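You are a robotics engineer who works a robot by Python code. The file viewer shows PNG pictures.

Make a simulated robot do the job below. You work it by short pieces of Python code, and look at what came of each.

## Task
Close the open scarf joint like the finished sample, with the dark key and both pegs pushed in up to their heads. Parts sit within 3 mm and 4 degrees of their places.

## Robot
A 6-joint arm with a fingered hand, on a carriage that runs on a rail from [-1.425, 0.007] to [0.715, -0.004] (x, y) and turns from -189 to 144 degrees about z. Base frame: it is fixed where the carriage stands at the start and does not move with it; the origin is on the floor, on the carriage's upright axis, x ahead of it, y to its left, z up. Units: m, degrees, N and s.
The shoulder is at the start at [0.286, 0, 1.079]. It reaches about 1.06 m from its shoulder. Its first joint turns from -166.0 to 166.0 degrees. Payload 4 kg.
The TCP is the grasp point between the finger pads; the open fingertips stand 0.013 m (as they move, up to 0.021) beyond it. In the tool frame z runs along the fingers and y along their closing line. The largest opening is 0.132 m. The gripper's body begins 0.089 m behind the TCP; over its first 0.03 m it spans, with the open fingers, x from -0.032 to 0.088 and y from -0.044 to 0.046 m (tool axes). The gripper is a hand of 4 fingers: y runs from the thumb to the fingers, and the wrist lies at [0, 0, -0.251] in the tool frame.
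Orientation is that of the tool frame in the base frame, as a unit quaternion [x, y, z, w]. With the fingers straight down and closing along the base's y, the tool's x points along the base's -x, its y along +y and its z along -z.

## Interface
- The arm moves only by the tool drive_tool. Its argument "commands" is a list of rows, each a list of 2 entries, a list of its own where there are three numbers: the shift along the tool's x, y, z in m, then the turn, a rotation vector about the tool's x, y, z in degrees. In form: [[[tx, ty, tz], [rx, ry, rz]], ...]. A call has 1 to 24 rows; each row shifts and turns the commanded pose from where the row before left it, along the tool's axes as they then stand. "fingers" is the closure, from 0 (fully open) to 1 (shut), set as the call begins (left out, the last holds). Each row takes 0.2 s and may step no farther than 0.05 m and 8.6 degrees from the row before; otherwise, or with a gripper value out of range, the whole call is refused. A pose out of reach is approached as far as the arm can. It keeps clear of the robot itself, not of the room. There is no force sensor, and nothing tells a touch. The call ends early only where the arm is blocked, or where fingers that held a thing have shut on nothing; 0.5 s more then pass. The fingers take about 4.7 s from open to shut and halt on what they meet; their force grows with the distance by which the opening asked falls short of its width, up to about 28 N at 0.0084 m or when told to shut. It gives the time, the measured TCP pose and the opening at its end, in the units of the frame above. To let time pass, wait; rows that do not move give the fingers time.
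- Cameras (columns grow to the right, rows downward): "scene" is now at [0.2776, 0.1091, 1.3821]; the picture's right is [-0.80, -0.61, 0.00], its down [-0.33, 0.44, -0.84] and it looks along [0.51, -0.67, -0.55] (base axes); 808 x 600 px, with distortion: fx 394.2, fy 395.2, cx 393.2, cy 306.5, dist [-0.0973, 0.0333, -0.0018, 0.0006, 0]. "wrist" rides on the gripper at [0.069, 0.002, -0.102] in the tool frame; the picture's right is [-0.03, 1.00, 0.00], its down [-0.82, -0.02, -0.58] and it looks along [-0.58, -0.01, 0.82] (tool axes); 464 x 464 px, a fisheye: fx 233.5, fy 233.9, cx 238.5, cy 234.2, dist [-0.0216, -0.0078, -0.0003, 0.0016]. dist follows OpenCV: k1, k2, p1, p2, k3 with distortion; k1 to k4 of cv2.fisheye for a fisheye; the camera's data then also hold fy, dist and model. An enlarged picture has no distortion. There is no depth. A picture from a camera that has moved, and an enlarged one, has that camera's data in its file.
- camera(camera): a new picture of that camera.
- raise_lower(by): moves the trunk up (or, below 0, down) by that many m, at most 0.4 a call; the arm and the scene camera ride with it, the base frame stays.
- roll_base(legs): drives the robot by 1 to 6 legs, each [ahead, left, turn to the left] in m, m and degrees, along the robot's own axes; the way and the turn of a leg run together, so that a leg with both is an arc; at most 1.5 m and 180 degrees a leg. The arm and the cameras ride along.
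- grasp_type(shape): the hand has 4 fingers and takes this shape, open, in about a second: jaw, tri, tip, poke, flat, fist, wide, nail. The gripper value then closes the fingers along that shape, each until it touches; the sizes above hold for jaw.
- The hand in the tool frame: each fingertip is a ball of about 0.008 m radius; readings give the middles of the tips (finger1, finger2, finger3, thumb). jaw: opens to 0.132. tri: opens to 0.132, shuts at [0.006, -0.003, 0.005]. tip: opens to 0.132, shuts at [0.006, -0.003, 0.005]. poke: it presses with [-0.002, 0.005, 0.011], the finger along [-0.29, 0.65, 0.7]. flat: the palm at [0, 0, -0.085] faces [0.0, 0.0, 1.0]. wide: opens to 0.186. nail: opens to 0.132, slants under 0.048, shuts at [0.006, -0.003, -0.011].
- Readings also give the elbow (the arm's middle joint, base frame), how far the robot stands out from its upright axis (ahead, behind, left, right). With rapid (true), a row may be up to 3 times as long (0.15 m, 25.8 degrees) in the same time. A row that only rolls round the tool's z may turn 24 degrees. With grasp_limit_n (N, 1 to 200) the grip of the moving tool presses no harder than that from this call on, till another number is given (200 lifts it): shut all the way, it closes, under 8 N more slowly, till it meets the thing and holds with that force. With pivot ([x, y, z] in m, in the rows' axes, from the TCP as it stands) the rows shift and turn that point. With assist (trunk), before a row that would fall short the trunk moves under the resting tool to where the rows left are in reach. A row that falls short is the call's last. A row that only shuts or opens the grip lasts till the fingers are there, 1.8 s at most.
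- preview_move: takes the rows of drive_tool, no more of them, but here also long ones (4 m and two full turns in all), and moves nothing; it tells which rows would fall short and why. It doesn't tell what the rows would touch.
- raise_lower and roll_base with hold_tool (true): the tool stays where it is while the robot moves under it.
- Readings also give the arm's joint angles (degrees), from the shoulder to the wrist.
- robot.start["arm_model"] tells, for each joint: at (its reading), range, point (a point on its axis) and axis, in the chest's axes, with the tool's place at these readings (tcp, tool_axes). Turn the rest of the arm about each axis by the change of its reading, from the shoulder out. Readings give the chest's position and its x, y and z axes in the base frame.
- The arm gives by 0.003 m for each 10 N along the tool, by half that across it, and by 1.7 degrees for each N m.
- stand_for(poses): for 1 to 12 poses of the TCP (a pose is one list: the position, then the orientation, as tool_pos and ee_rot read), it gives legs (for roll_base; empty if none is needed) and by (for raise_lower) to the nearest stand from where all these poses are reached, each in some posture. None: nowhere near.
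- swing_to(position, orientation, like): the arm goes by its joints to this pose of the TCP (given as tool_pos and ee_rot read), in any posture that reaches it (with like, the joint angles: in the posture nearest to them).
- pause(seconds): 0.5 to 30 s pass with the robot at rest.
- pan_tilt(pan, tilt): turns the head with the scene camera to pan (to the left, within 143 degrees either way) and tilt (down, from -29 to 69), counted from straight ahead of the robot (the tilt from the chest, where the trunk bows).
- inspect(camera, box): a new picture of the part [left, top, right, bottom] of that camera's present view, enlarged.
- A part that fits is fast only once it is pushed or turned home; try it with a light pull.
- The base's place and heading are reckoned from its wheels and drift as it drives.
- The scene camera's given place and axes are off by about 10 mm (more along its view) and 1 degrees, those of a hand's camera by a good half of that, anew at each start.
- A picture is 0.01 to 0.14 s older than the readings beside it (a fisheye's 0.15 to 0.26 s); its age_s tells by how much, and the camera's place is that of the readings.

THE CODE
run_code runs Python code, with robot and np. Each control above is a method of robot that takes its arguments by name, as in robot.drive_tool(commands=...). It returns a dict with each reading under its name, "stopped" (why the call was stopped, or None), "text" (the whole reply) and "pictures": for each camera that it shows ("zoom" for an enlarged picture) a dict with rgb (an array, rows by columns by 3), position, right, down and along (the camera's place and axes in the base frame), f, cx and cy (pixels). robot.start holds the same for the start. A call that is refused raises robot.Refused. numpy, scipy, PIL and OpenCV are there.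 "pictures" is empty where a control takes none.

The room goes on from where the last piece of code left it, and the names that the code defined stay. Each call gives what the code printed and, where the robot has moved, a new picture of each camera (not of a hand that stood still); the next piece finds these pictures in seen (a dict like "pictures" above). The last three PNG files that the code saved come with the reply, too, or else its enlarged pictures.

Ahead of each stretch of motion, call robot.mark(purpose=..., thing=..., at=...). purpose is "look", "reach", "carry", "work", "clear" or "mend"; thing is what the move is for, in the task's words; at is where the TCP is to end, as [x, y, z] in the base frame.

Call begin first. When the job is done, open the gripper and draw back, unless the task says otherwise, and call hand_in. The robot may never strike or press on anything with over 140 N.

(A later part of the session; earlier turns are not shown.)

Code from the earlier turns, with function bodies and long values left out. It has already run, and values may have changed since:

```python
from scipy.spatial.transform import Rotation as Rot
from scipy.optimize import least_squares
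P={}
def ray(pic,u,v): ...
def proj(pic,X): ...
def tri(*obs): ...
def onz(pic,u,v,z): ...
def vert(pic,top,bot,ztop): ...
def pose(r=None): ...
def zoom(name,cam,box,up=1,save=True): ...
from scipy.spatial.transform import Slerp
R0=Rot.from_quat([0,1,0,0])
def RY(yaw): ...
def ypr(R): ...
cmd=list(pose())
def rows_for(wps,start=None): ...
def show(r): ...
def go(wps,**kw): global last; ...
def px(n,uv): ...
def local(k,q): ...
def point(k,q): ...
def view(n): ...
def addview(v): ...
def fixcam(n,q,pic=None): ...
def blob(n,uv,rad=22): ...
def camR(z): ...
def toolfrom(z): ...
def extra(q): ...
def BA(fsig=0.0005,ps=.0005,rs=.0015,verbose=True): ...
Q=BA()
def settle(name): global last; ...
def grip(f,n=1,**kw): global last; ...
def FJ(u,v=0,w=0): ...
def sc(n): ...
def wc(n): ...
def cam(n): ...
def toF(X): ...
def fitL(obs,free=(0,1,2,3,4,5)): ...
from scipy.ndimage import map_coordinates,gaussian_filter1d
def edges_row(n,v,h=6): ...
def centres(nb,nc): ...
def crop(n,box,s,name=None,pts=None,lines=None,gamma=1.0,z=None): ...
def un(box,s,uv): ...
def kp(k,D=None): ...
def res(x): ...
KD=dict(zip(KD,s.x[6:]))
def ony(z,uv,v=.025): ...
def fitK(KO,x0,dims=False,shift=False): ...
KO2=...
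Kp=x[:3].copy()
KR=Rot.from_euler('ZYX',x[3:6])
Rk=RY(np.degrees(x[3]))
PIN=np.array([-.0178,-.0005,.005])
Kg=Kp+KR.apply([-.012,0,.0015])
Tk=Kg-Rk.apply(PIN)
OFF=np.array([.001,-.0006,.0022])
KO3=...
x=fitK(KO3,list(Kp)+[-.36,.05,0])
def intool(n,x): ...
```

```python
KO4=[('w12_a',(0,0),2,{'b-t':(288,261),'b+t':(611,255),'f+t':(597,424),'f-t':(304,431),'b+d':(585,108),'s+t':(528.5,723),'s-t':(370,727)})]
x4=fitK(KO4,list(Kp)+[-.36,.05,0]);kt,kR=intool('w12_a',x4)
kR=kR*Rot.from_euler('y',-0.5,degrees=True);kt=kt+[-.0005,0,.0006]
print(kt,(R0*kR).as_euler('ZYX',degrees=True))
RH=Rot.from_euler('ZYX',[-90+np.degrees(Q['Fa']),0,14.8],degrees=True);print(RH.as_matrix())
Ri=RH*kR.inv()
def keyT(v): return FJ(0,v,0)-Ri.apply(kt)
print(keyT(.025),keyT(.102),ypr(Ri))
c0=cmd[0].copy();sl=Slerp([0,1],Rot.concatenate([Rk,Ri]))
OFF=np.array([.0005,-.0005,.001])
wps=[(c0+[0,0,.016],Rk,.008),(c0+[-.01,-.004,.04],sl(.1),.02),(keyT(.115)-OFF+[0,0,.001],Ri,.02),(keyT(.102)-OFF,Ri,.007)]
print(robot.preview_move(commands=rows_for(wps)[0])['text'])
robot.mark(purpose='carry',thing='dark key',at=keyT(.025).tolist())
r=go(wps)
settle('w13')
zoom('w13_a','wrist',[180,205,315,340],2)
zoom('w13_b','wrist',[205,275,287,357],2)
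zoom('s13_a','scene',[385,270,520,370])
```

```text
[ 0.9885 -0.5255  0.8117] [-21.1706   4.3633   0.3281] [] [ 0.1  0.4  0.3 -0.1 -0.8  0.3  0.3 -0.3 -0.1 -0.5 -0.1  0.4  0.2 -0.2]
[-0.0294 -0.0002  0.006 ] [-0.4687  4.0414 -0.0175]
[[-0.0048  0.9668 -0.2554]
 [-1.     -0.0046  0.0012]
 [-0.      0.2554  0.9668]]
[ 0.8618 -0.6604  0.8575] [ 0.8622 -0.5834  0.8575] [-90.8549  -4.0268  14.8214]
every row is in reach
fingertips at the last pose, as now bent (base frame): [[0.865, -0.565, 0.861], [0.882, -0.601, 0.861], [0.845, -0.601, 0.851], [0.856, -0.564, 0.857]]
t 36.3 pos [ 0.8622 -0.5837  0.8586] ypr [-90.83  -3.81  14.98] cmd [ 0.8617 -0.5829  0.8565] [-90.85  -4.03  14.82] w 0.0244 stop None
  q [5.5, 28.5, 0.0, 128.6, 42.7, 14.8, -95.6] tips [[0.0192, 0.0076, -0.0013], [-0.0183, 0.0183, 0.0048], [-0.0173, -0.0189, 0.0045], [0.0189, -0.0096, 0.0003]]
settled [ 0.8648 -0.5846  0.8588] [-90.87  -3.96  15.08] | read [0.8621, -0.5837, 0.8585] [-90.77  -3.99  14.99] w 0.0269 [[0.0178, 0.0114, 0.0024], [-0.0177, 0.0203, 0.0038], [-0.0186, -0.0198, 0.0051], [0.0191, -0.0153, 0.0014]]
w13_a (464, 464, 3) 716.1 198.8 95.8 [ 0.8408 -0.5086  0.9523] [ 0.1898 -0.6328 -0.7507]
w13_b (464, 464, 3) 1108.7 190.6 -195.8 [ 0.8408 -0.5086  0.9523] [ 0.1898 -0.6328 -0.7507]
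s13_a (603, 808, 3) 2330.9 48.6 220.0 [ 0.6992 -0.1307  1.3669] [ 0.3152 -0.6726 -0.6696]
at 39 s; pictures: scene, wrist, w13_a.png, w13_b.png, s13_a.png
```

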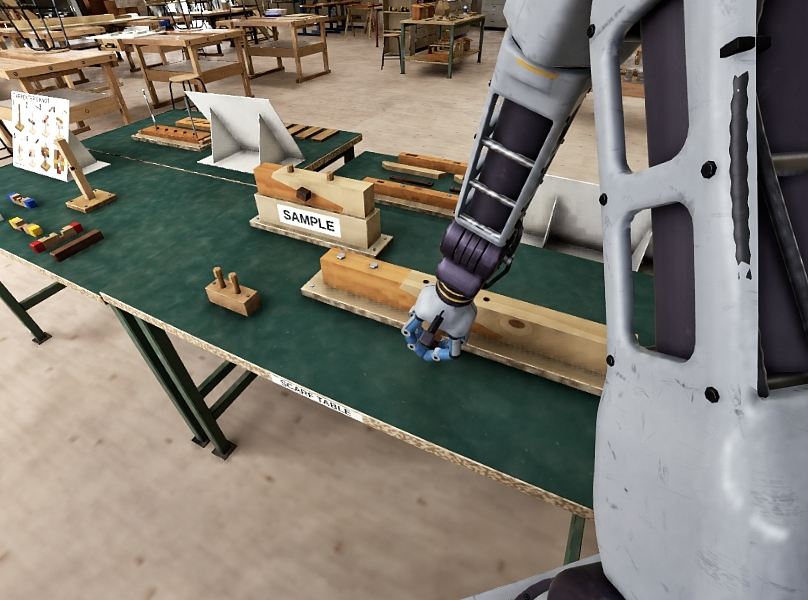

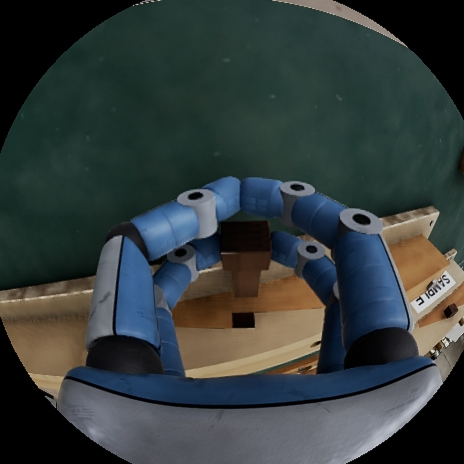

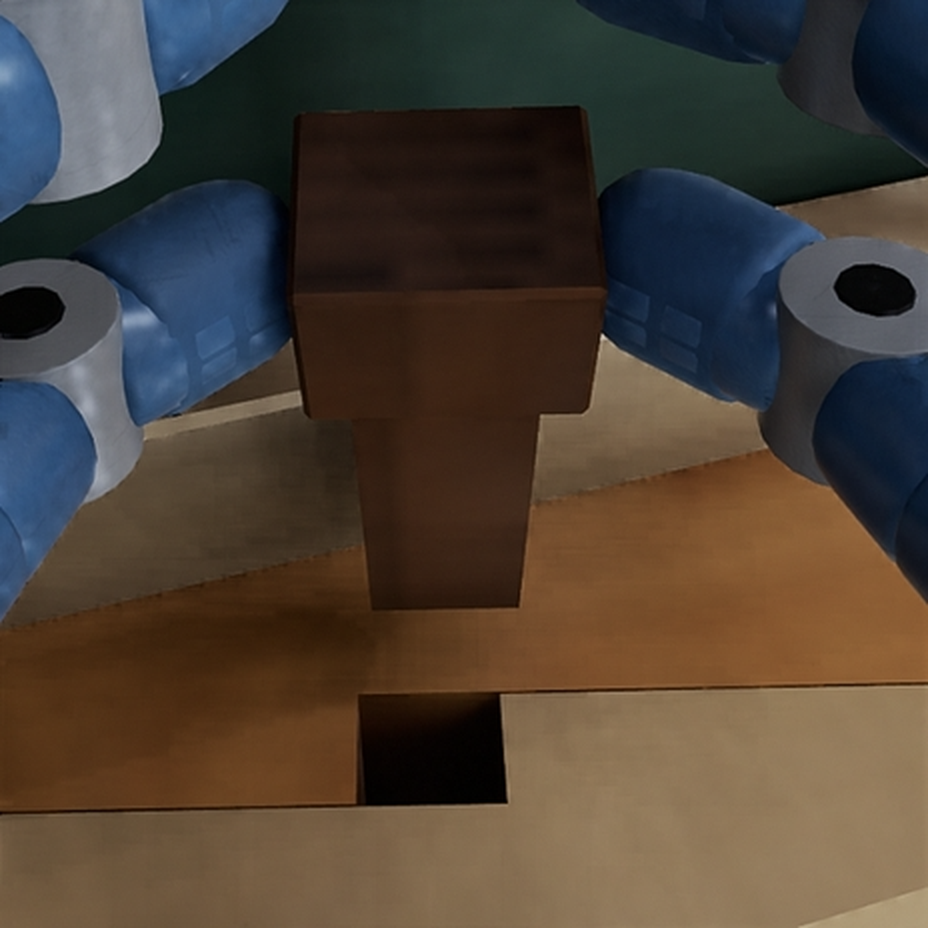

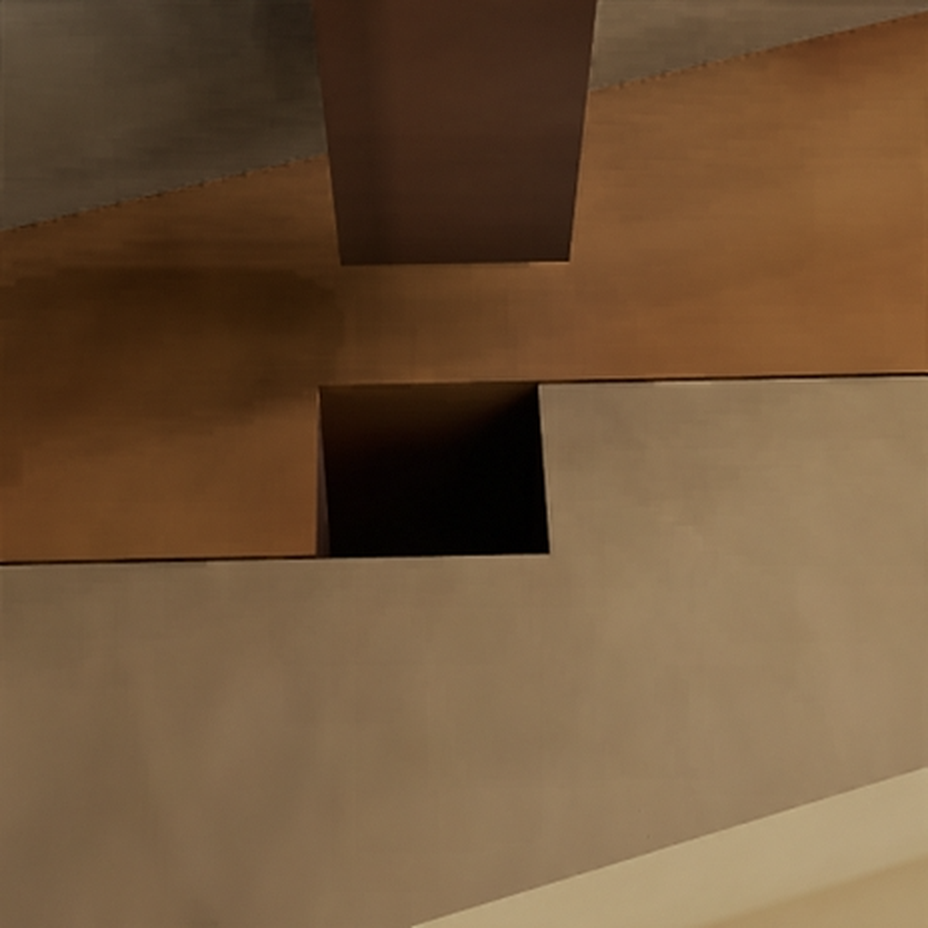

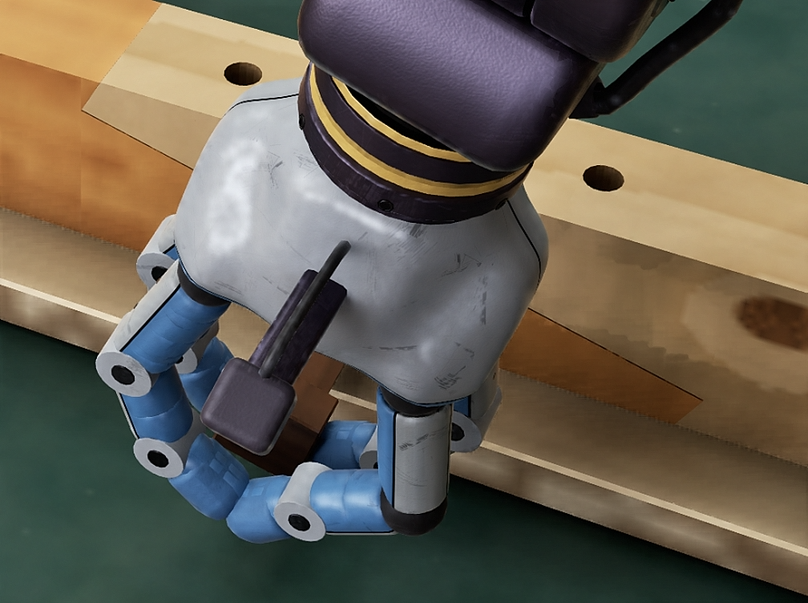

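```python
robot.mark(purpose='mend',thing='dark key',at=cmd[0].tolist())
grip(1.0)
settle('w14')
zoom('w14_a','wrist',[180,205,315,340],2)
```

```text
t 44.3 pos [ 0.8622 -0.5837  0.8585] ypr [-90.77  -3.99  14.99] cmd [ 0.8617 -0.5829  0.8565] [-90.85  -4.03  14.82] w 0.0268 stop None
  q [5.5, 28.5, 0.0, 128.7, 42.8, 14.7, -95.8] tips [[0.0185, 0.0149, 0.0015], [-0.0181, 0.0195, 0.0047], [-0.0188, -0.0199, 0.0038], [0.018, -0.0165, 0.0028]]
settled [ 0.8648 -0.5846  0.8589] [-90.87  -3.97  15.08] | read [0.8622, -0.5837, 0.8585] [-90.77  -3.99  14.99] w 0.0255 [[0.0185, 0.0079, -0.0002], [-0.0174, 0.0201, 0.0039], [-0.0178, -0.0192, 0.0037], [0.0177, -0.0117, 0.0012]]
w14_a (464, 464, 3) 716.1 198.8 95.8 [ 0.8408 -0.5086  0.9524] [ 0.1898 -0.633  -0.7506]
at 46 s; pictures: scene, wrist, w14_a.png
```

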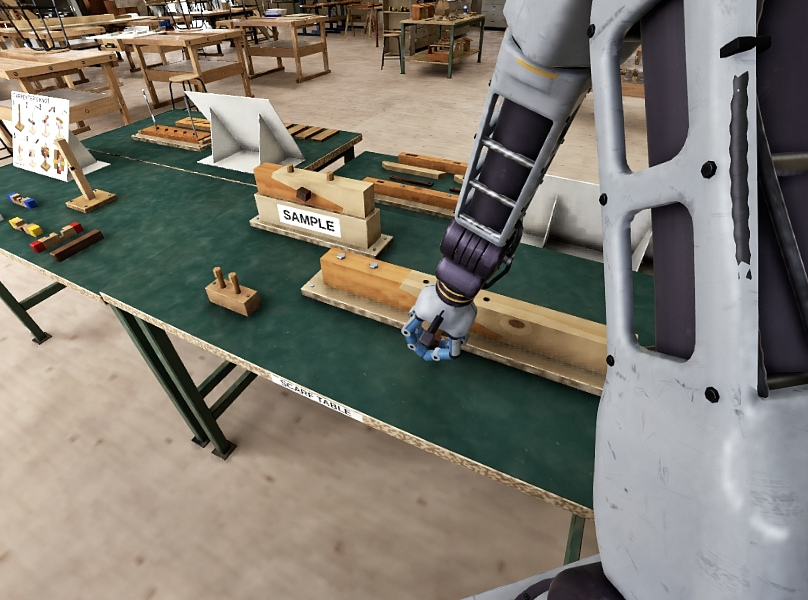

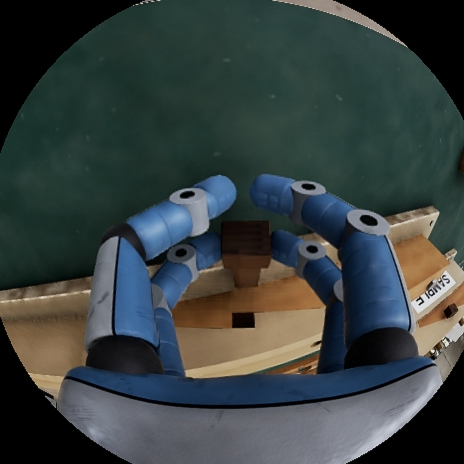

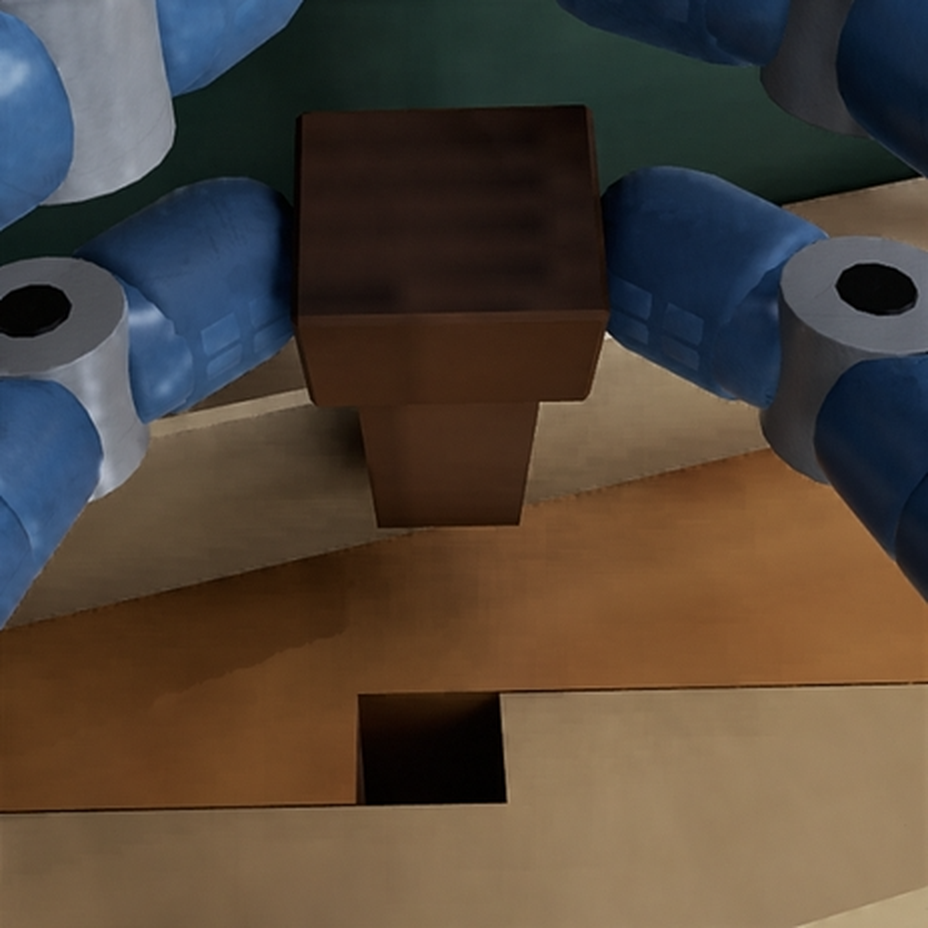

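```python
Rv=RY(-90+np.degrees(Q['Fa']))
def at(v,z,u=0): p=FJ(u,v);p[2]=z;return p
robot.mark(purpose='mend',thing='dark key',at=at(.166,.8168).tolist())
r=go([(at(.142,.835),Slerp([0,1],Rot.concatenate([Ri,Rv]))(.8),.009),(at(.164,.831),Rv,.009),(at(.166,.8146),Rv,.0045)])
settle('w15')
zoom('w15_a','wrist',[180,205,315,340],2)
```

```text
t 48.3 pos [ 0.8645 -0.5485  0.8167] ypr [-90.16   0.     0.16] cmd [ 0.8633 -0.5491  0.8146] [-90.27   0.     0.  ] w 0.023 stop None
  q [-2.7, 34.8, 0.0, 124.0, 0.3, 21.1, -47.3] tips [[0.0185, 0.0029, -0.0034], [-0.0182, 0.0192, 0.0037], [-0.0178, -0.0192, 0.0037], [0.0182, -0.0069, -0.001]]
settled [ 0.8648 -0.5492  0.8177] [-90.27  -0.06   0.09] | read [0.8644, -0.5484, 0.8168] [-90.16   0.08   0.08] w 0.0237 [[0.018, 0.0049, -0.0013], [-0.0182, 0.0192, 0.0037], [-0.0178, -0.0192, 0.0037], [0.0185, -0.008, -0.0013]]
w15_a (464, 464, 3) 716.1 198.8 95.8 [ 0.8663 -0.4802  0.9193] [-0.0151 -0.5771 -0.8165]
at 49 s; pictures: scene, wrist, w15_a.png
```

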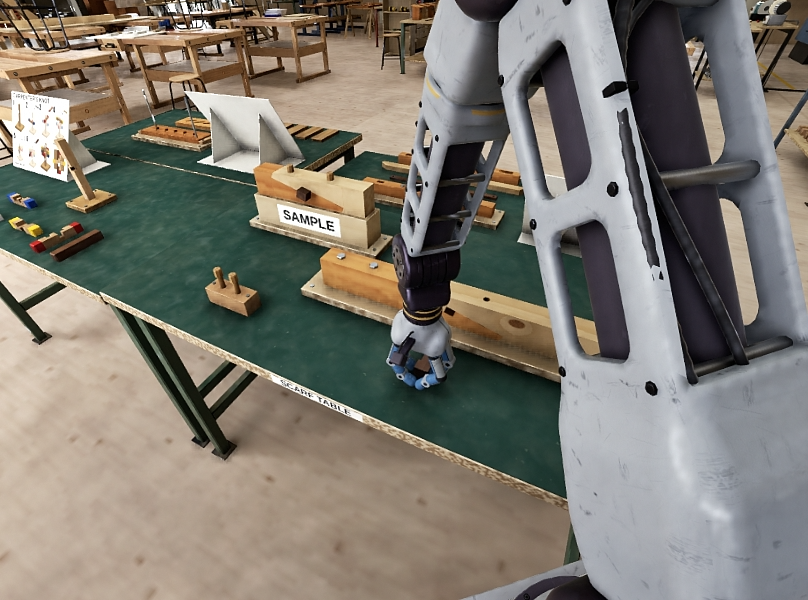

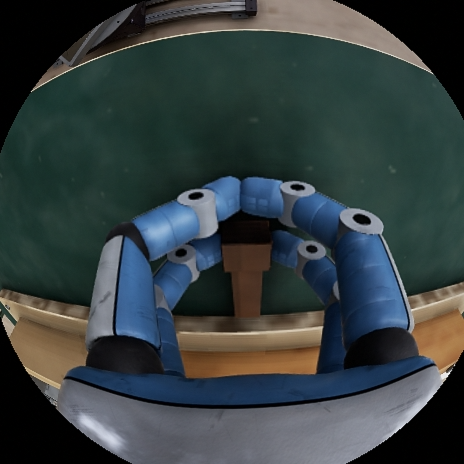

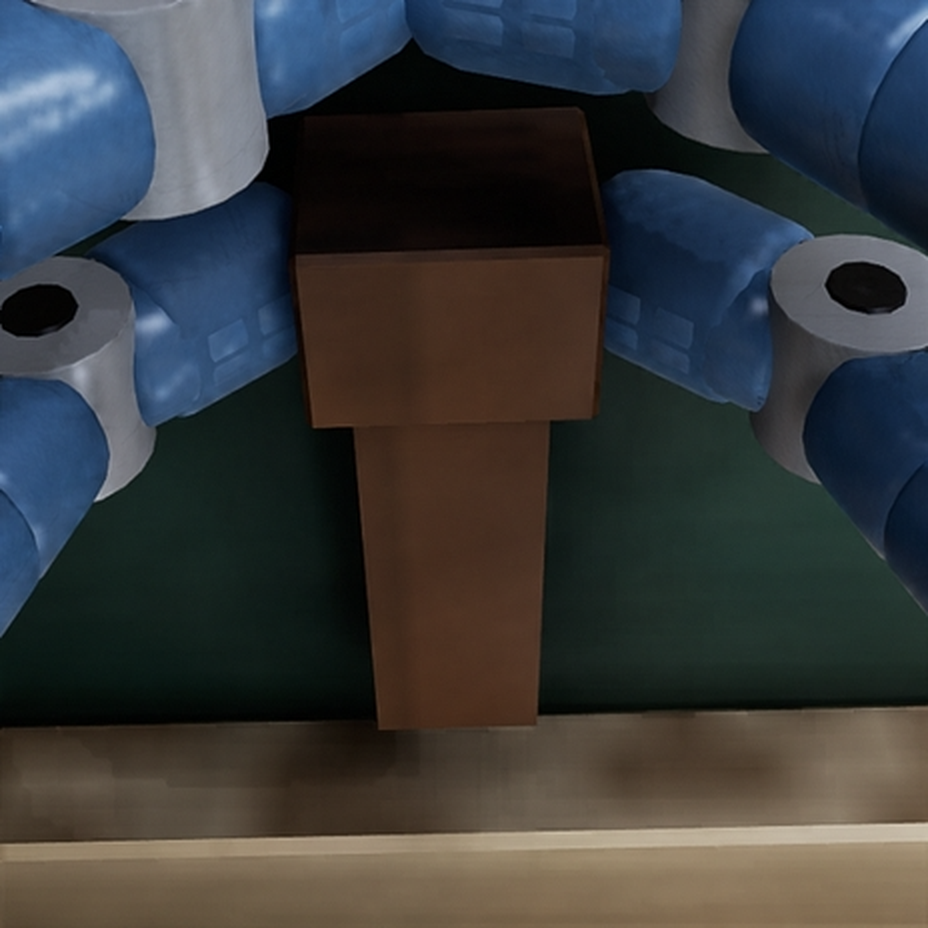

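```python
KO5=[('w15_a',(0,0),2,{'b-t':(291,252),'b+t':(610,248),'f+t':(598,420),'f-t':(308,429),'b+d':(584,104),'s+t':(537,727),'s-t':(378,731)})]
x5=fitK(KO5,[.865,-.578,.81,-1.57,.05,0]);print(intool('w15_a',x5)[0])
last=robot.grasp_type(shape='jaw');show(last)
Rg2=Rot.from_euler('ZYX',[np.degrees(x5[3]),3,0],degrees=True)*R0
c0=cmd[0].copy();Tg=c0+[0,-.0308,-.0006]
robot.mark(purpose='mend',thing='dark key',at=(Tg+[.001,0,.002]).tolist())
r=go([(Tg,Rg2,.006)],fingers=0.65)
settle('w16')
zoom('w16_a','wrist',[175,155,320,310],2)
```

```text
[ 0.8648 -0.5786  0.8115] [-90.109    3.3292   0.3607] [] [-0.5  1.6  0.3 -0.7 -0.2 -0.3  0.2 -1.3  0.4  0.2 -0.3  0.4  0.1  0. ]
[-0.0293  0.0001  0.0062]
t 52.5 pos [ 0.8644 -0.5484  0.8167] ypr [-90.16   0.16   0.16] cmd [ 0.8633 -0.5491  0.8146] [-90.27   0.     0.  ] w 0.1313 stop None
  q [-2.6, 34.8, 0.0, 124.0, 0.6, 21.1, -47.5] tips [[0.0176, 0.0677, 0.0085], [-0.0181, 0.0686, 0.0068], [-0.0187, -0.0699, 0.0073], [0.0182, -0.0739, 0.0064]]
t 54.2 pos [ 0.8639 -0.5793  0.8155] ypr [-90.24   3.24   0.16] cmd [ 0.8633 -0.5799  0.814 ] [-90.11   3.     0.  ] w 0.0517 stop None
  q [1.0, 37.2, 0.0, 118.3, 5.0, 27.1, -55.1] tips [[0.0176, 0.0325, 0.0047], [-0.0174, 0.0336, 0.0057], [-0.018, -0.0334, 0.0041], [0.0179, -0.0361, 0.0051]]
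settled [ 0.865  -0.5791  0.8171] [-90.28   3.31   0.29] | read [0.8643, -0.5814, 0.8168] [-90.24   3.32   0.24] w 0.0373 [[0.0174, 0.0205, 0.0034], [-0.0181, 0.02, 0.0029], [-0.018, -0.0203, 0.0029], [0.0184, -0.0259, 0.004]]
w16_a (464, 464, 3) 640.8 202.8 237.4 [ 0.8661 -0.5161  0.9226] [-0.0121 -0.5282 -0.849 ]
at 55 s; pictures: scene, wrist, w16_a.png
```

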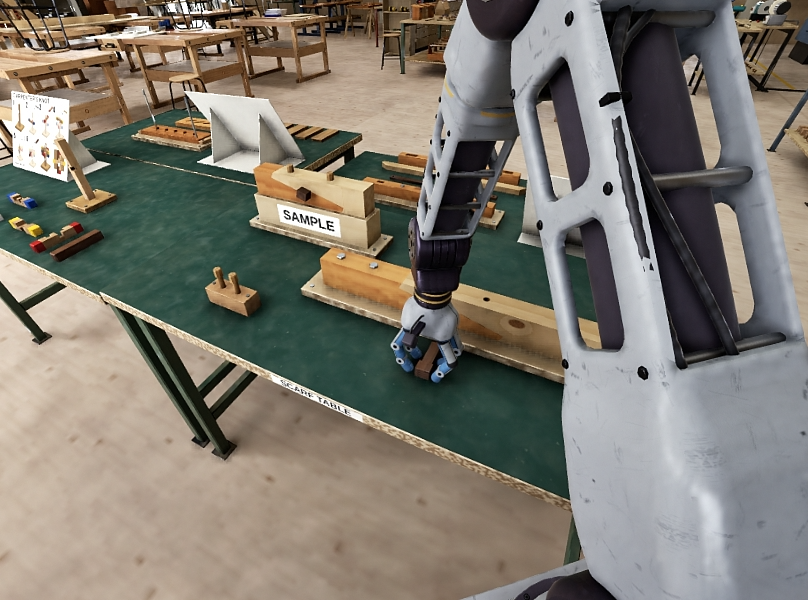

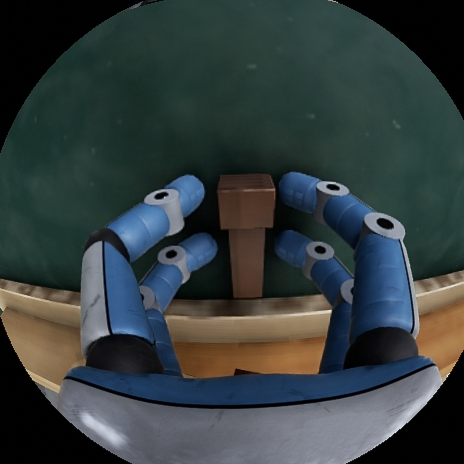

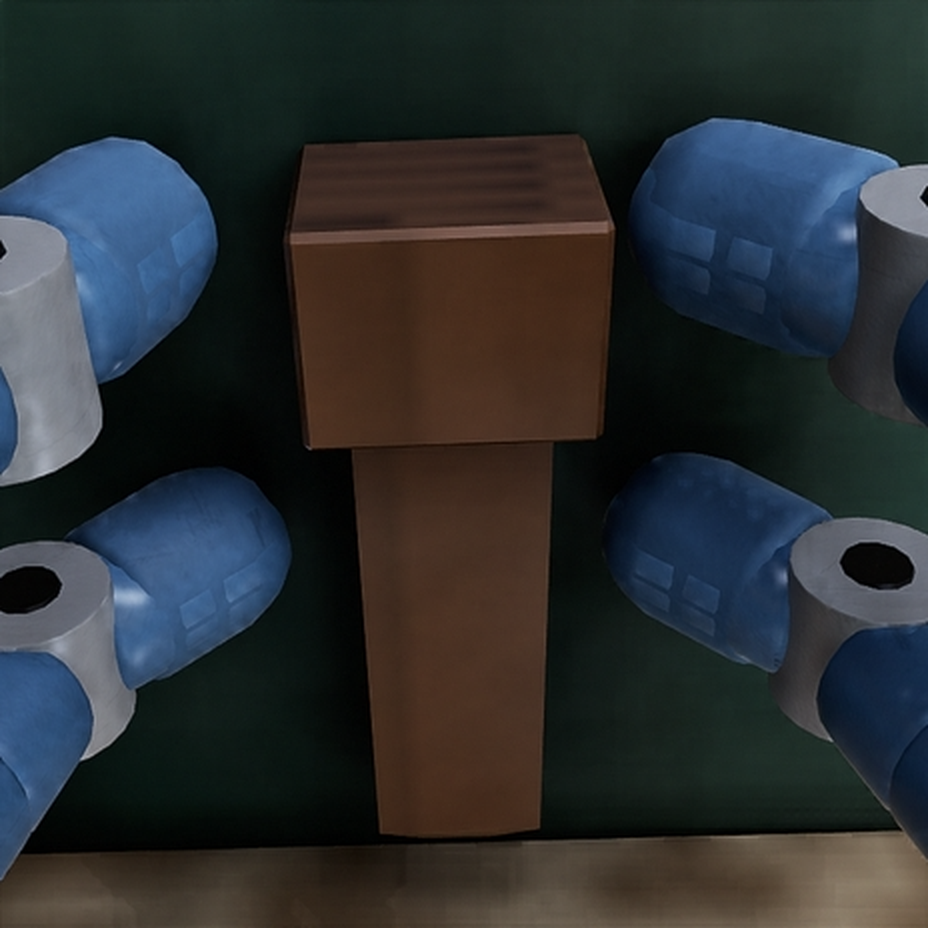

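```python
grip(1.0)
settle('w17')
zoom('w17_a','wrist',[175,155,320,310],2)
zoom('s17_a','scene',[360,300,495,400])
KO6=[('w16_a',(0,0),2,{'b-t':(283,236),'b+t':(615,224),'f+t':(604,440),'f-t':(303,451),'b+d':(583,134),'b-d':(304,144),'s+t':(540,828),'s-t':(380,833)})]
x6=fitK(KO6,[.865,-.578,.81,-1.57,.05,0]);kt,kR=intool('w16_a',x6);print(kt,(R0*kR).as_euler('ZYX',degrees=True))
```

```text
t 56.7 pos [ 0.8642 -0.5814  0.8167] ypr [-90.24   3.32   0.24] cmd [ 0.8633 -0.5799  0.814 ] [-90.11   3.     0.  ] w 0.0222 stop None
  q [1.1, 37.2, 0.0, 118.2, 5.1, 27.1, -55.3] tips [[0.0183, 0.0186, 0.0043], [-0.0181, 0.0145, 0.0047], [-0.0184, -0.0149, 0.0035], [0.0185, -0.0193, 0.0037]]
settled [ 0.865  -0.5791  0.817 ] [-90.28   3.32   0.29] | read [0.8643, -0.5814, 0.8168] [-90.24   3.32   0.24] w 0.0224 [[0.0183, 0.0186, 0.0043], [-0.0181, 0.0145, 0.0047], [-0.0184, -0.0149, 0.0035], [0.0185, -0.0193, 0.0037]]
w17_a (464, 464, 3) 640.8 202.8 237.4 [ 0.8661 -0.5161  0.9225] [-0.012  -0.5281 -0.849 ]
s17_a (603, 808, 3) 2333.9 197.8 40.6 [ 0.6992 -0.1307  1.3669] [ 0.3152 -0.6726 -0.6696]
[ 0.8652 -0.5785  0.8109] [-89.9875   3.3477   0.4631] [] [ 0.6 -0.1 -0.3  0.2 -1.2  0.4  1.2 -0.4  1.  -0.3 -1.5 -0.1  0.   0.4  0.2 -0.1]
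[0.0003 0.0002 0.0063] [0.2962 0.0348 0.1603]
at 57 s; pictures: scene, wrist, w17_a.png, s17_a.png
```

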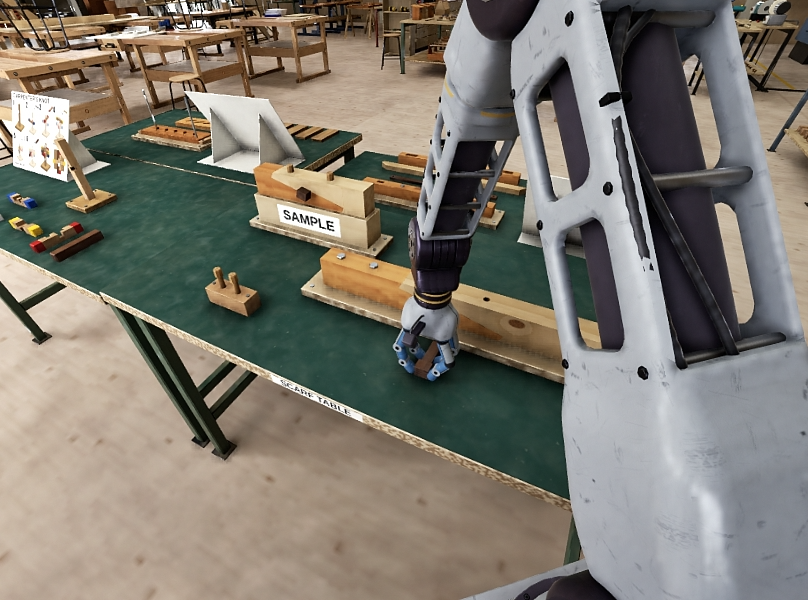

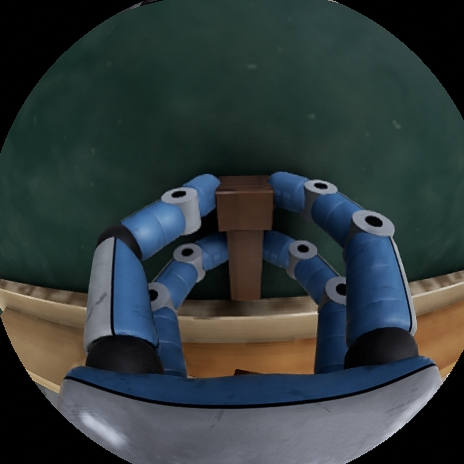

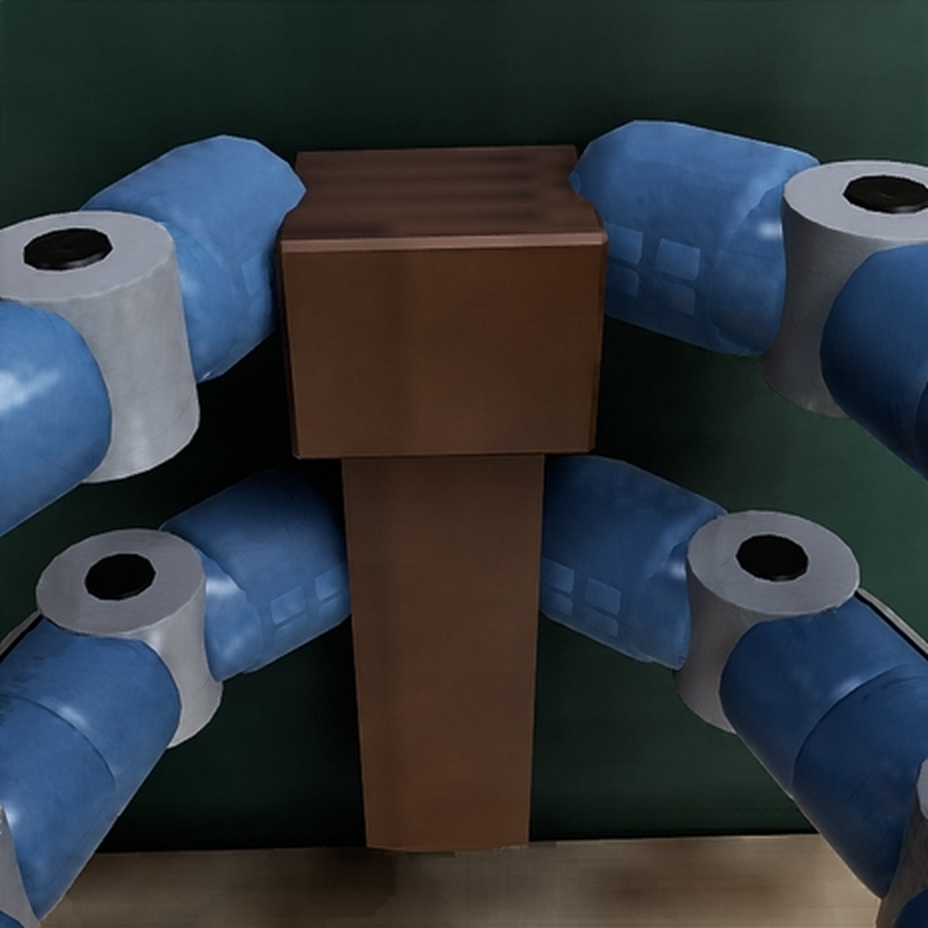

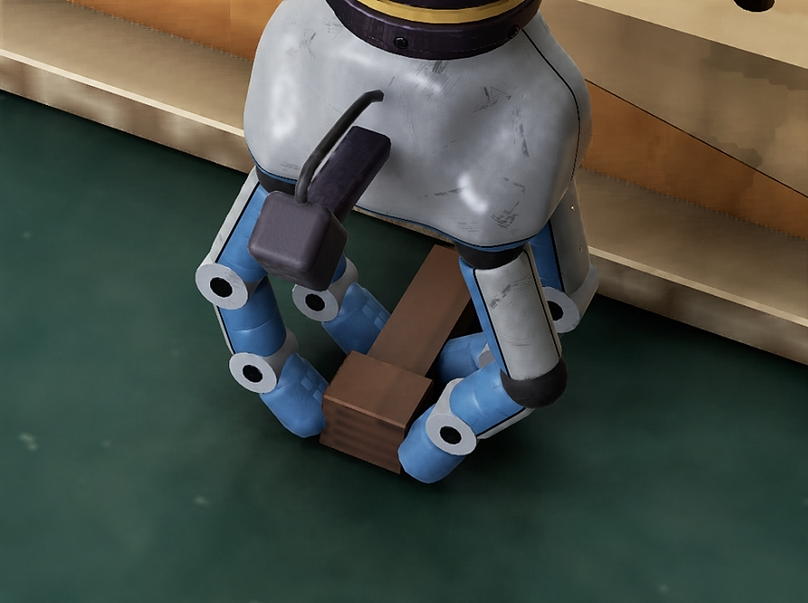

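```python
KO7=[('w17_a',(0,0),2,{'b-t':(275,245),'b+t':(608,237),'f+t':(595,453),'f-t':(294,461),'b+d':(575,144),'b-d':(296,151),'s+t':(528,845),'s-t':(366,847)})]
x7=fitK(KO7,[.865,-.578,.81,-1.57,.05,0]);kt,kR=intool('w17_a',x7);print(kt,(R0*kR).as_euler('ZYX',degrees=True))
kR=kR*Rot.from_euler('y',-0.3,degrees=True);kt=kt+[-.0003,0,.0006]
Ri=RH*kR.inv();print(keyT(.097),ypr(Ri))
c0=cmd[0].copy();sl=Slerp([0,1],Rot.concatenate([cmd[1],Ri]))
OFF=np.array([.0012,-.0008,.0008])
robot.mark(purpose='carry',thing='dark key',at=keyT(.06).tolist())
r=go([(c0+[0,0,.012],None,.006),(c0+[-.001,-.010,.032],sl(.5),.011),(keyT(.106)-OFF,Ri,.009),(keyT(.097)-OFF,Ri,.005)])
settle('w18')
zoom('w18_a','wrist',[170,165,320,325],2)
zoom('w18_b','wrist',[205,265,287,347],2)
zoom('s18_a','scene',[385,270,520,370])
```

```text
[ 0.8643 -0.579   0.8121] [-90.6969   2.8574   0.1806] [] [ 0.2 -0.3  0.1 -0.5 -0.9  0.3  0.4 -0.2  1.6  0.4 -1.5  0.6 -0.2 -0.5  0.3  0.2]
[-0.0002 -0.0007  0.0049] [-0.4091 -0.4638 -0.0881]
[ 0.8623 -0.6177  0.8592] [-89.6828   0.6331  14.894 ]
t 59.7 pos [ 0.8615 -0.6177  0.8615] ypr [-89.73   0.78  15.12] cmd [ 0.8611 -0.6169  0.8584] [-89.68   0.63  14.89] w 0.0224 stop None
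  q [9.6, 31.7, 0.0, 120.9, 34.3, 24.3, -90.8] tips [[0.0183, 0.0186, 0.0043], [-0.0181, 0.0145, 0.0047], [-0.0184, -0.0149, 0.0035], [0.0185, -0.0193, 0.0037]]
settled [ 0.8616 -0.6166  0.8621] [-89.64   0.8   15.14] | read [0.8617, -0.6172, 0.8616] [-89.73   0.78  15.12] w 0.0224 [[0.0183, 0.0186, 0.0043], [-0.0181, 0.0145, 0.0047], [-0.0184, -0.0149, 0.0035], [0.0185, -0.0193, 0.0037]]
w18_a (464, 464, 3) 617.2 211.2 197.6 [ 0.8359 -0.5491  0.9615] [ 0.2039 -0.5641 -0.8001]
w18_b (464, 464, 3) 1148.2 189.8 -152.4 [ 0.8359 -0.5491  0.9615] [ 0.2039 -0.5641 -0.8001]
s18_a (603, 808, 3) 2330.9 48.6 220.0 [ 0.6992 -0.1307  1.3669] [ 0.3152 -0.6726 -0.6696]
at 60 s; pictures: scene, wrist, w18_a.png, w18_b.png, s18_a.png
```

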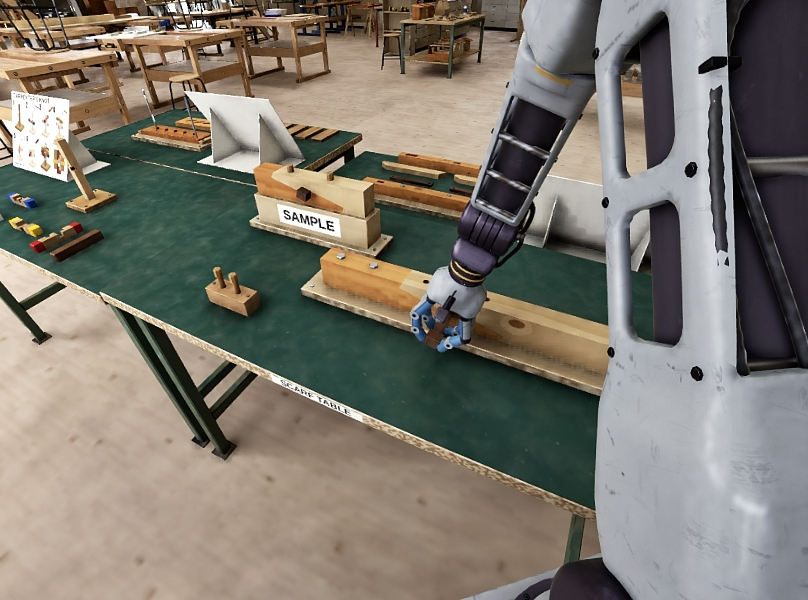

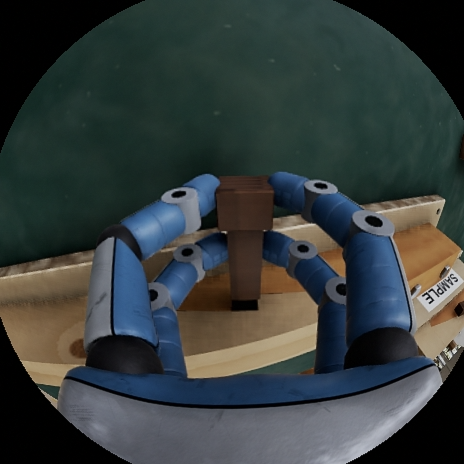

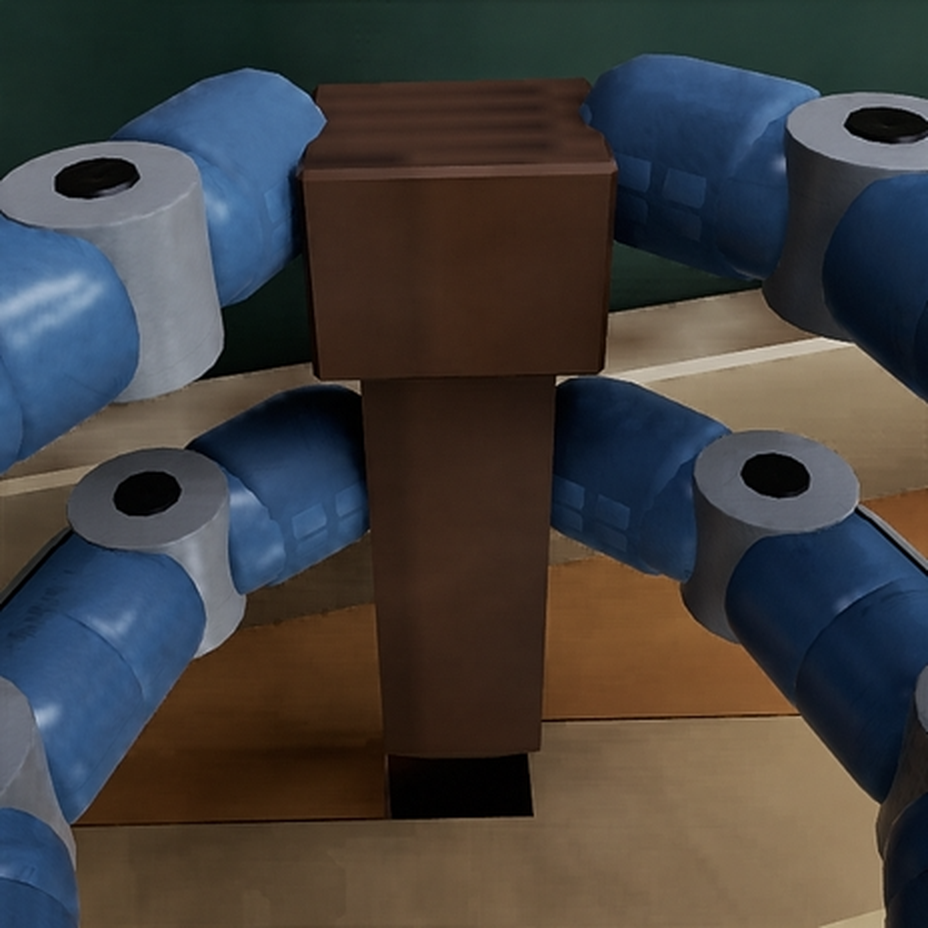

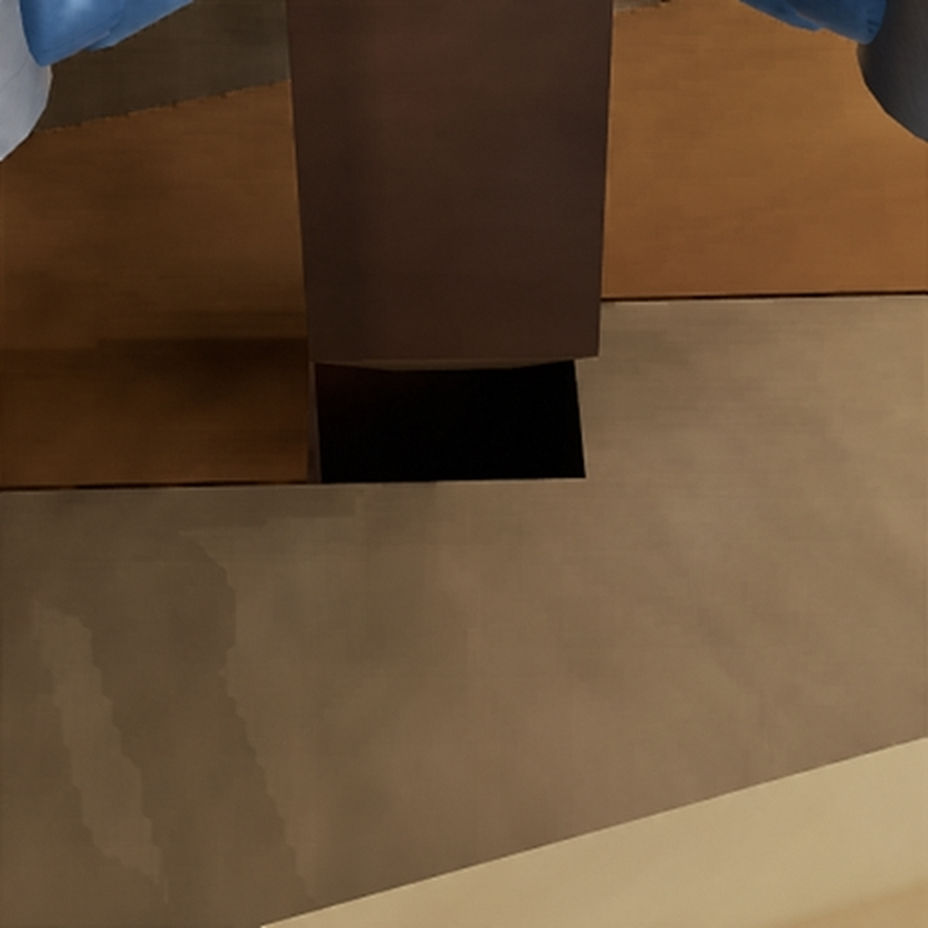

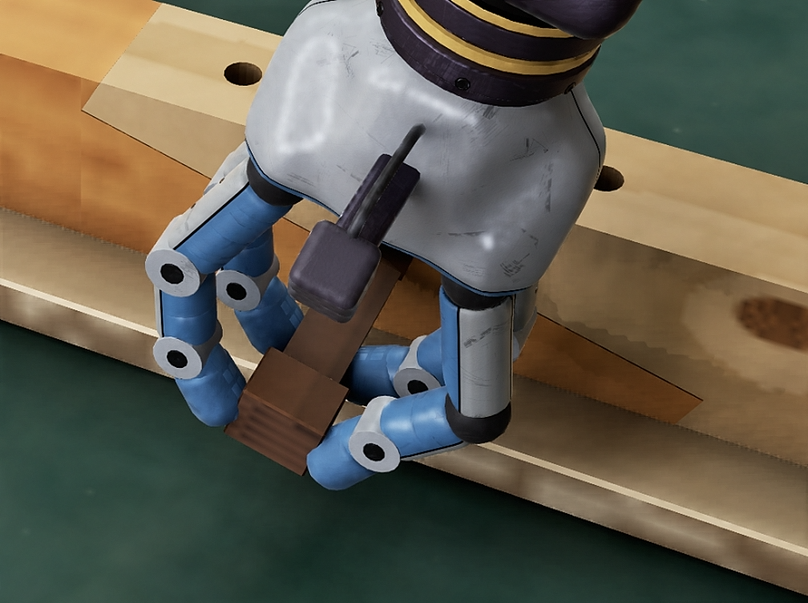

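```python
zoom('w18_c','wrist',[175,255,325,385],2)
crop('s18_a',(210,320,370,490),5,gamma=.6)
def edgepts(n,z,A,B,N=15,w=8,sig=1.0):
    img=P[n]['rgb'].astype(float);a,b_=proj(z,np.array([A,B]));t=(b_-a)/np.linalg.norm(b_-a);nr=np.array([-t[1],t[0]]);out=[]
    for f in np.linspace(0,1,N):
        c=a+(b_-a)*f;s=np.arange(-w,w+.01,.25)
        if not(w<c[0]<img.shape[1]-w and w<c[1]<img.shape[0]-w): continue
        pr=np.mean([np.stack([map_coordinates(img[...,ch],[c[1]+k*t[1]+s*nr[1],c[0]+k*t[0]+s*nr[0]],order=1) for ch in range(3)],1) for k in range(-2,3)],0)
        d=np.linalg.norm(gaussian_filter1d(pr,4*sig,axis=0,order=1,mode='nearest'),axis=1);out.append((c+s[d.argmax()]*nr,s[d.argmax()]))
    if not out: return np.zeros((0,2))
    o=np.array([e[1] for e in out]);keep=np.abs(o-np.median(o))<1.5
    return np.array([e[0] for e in out])[keep]
def linedist(z,A,B,pts):
    a,b_=proj(z,np.array([A,B]));t=(b_-a)/np.linalg.norm(b_-a);return (pts-a)@np.array([-t[1],t[0]])
def moved(z,e):
    z=dict(z);R=Rot.from_rotvec(e[3:]);z['position']=z['position']+e[:3]
    for k in('right','down','along'): z[k]=R.apply(z[k])
    return z
def fitcam(n,lines,pts):
    z=wc(n);E=[(A,B,edgepts(n,z,A,B)) for A,B in lines]
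    def res(e):
        out=[]
        for A,B,p in E:
            if len(p): out+=list(linedist(moved(z,e),A,B,p)/.5*np.sqrt(2/len(p)))
        for m,X,uv in pts: out+=list((proj(moved(wc(m),e),X)[0]-uv)/1.0)
        return np.array(out+list(e[:3]/.001)+list(e[3:]/.0015))
    s=least_squares(res,np.zeros(6),x_scale=.001);print('cam corr',s.x,[(len(p),linedist(moved(z,s.x),A,B,p).mean().round(2)) for A,B,p in E if len(p)],s.fun[-6-2*len(pts):-6].round(1));return s.x
L=[(FJ(-.035,.025,.035),FJ(.03,.025,.035)),(FJ(-.01,-.025,.035),FJ(.04,-.025,.035)),(FJ(-.02,.025,-.035),FJ(-.006,.025,-.035)),(FJ(.028,.025,-.035),FJ(.034,.025,-.035))]
e18=fitcam('w18_c',L,[('w18_b',FJ(-.0117,.025,.0052),un((0,0),2,(306,483))),('w18_b',FJ(.0072,.025,.0103),un((0,0),2,(585,477)))])
def fitKedge(n,z,x0):
    R=Rot.from_euler('ZYX',x0[3:6]);X=lambda x,k:x[:3]+Rot.from_euler('ZYX',x[3:6]).apply(k)
    W,H,Wh,Hh=KD['Ws']/2,KD['Hs']/2,KD['Wh']/2,KD['Hh']/2
    segs=[((.008,W,H),(.055,W,H)),((.008,-W,H),(.055,-W,H)),((KD['Ls'],-.008,H),(KD['Ls'],.008,H))]
    return [(linedist(z,X(x0,a),X(x0,b_),edgepts(n,z,X(x0,a),X(x0,b_),w=3))).round(1) for a,b_ in segs]
CORR={}
def cam(n):
    z=sc(n) if n[0]=='s' else wc(n);v=n.split('_')[0]
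    return moved(z,CORR[v]) if v in CORR else z
CORR['w18']=e18
KO8=[('w18_a',(0,0),2,{'b-t':(297,173),'b+t':(618,165),'f+t':(604,374),'f-t':(314,381),'b+d':(586,77),'b-d':(317,84),'s+t':(540,751),'s-t':(385,753)}),('w18_b',(0,0),2,{'s+t':(599,355),'s-t':(309,360)})]
x8=fitK(KO8,[.862,-.617,.856,-1.57,0,.25])
def keyrel(x):
    R=Rot.from_euler('ZYX',x[3:6]);o=RH.inv().apply(x[:3]-FJ(0));t=RH.inv().apply(x[:3]+R.apply([.058,0,0])-FJ(0))
    print('origin (a,b,c) mm',(o*1e3).round(2),'tip',(t*1e3).round(2),'ypr',(RH.inv()*R).as_euler('ZYX',degrees=True).round(2))
keyrel(x8);print(fitKedge('w18_a',cam('w18_a'),x8))
```

```text
w18_c (464, 464, 3) 578.6 192.6 -30.1 [ 0.8359 -0.5491  0.9615] [ 0.2039 -0.5641 -0.8001]
cam corr [ 0.0006 -0.0007 -0.0009 -0.0006 -0.0002  0.0001] [(15, np.float64(0.07)), (15, np.float64(-0.1)), (15, np.float64(-0.14)), (7, np.float64(-0.1))] [ 0.8 -0.6 -0.9 -0.2]
[ 0.8629 -0.6175  0.8561] [-90.1353   0.4016  15.182 ] [] [ 0.1 -0.2 -0.4 -0.1 -0.6  0.1  0.9 -0.1  1.5  0.1 -1.3  0.1  0.  -0.4  0.1  0.  -0.5  0.   0.4  0.3]
origin (a,b,c) mm [-97.63   0.48   2.34] tip [-39.63   0.51   1.91] ypr [0.03 0.42 0.38]
[array([ 0.,  0.,  0.,  0.,  0.,  0.,  0.,  0., -0., -0., -0., -0., -0., -0.,  0.]), array([0.8, 0.8, 0.5, 1.8, 0.5, 0.8, 0.5, 0.5, 0.5, 0.5, 0.5, 0.5, 0.2, 0.2, 1.3]), array([1.2, 1.8, 2.2, 2.5, 2.5, 2.5, 2.5, 2.5, 2.5, 2.5, 2.2, 2.2, 2. , 1.5, 2. ])]
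at 60 s; pictures: w18_c.png, s18_a_c.png
```

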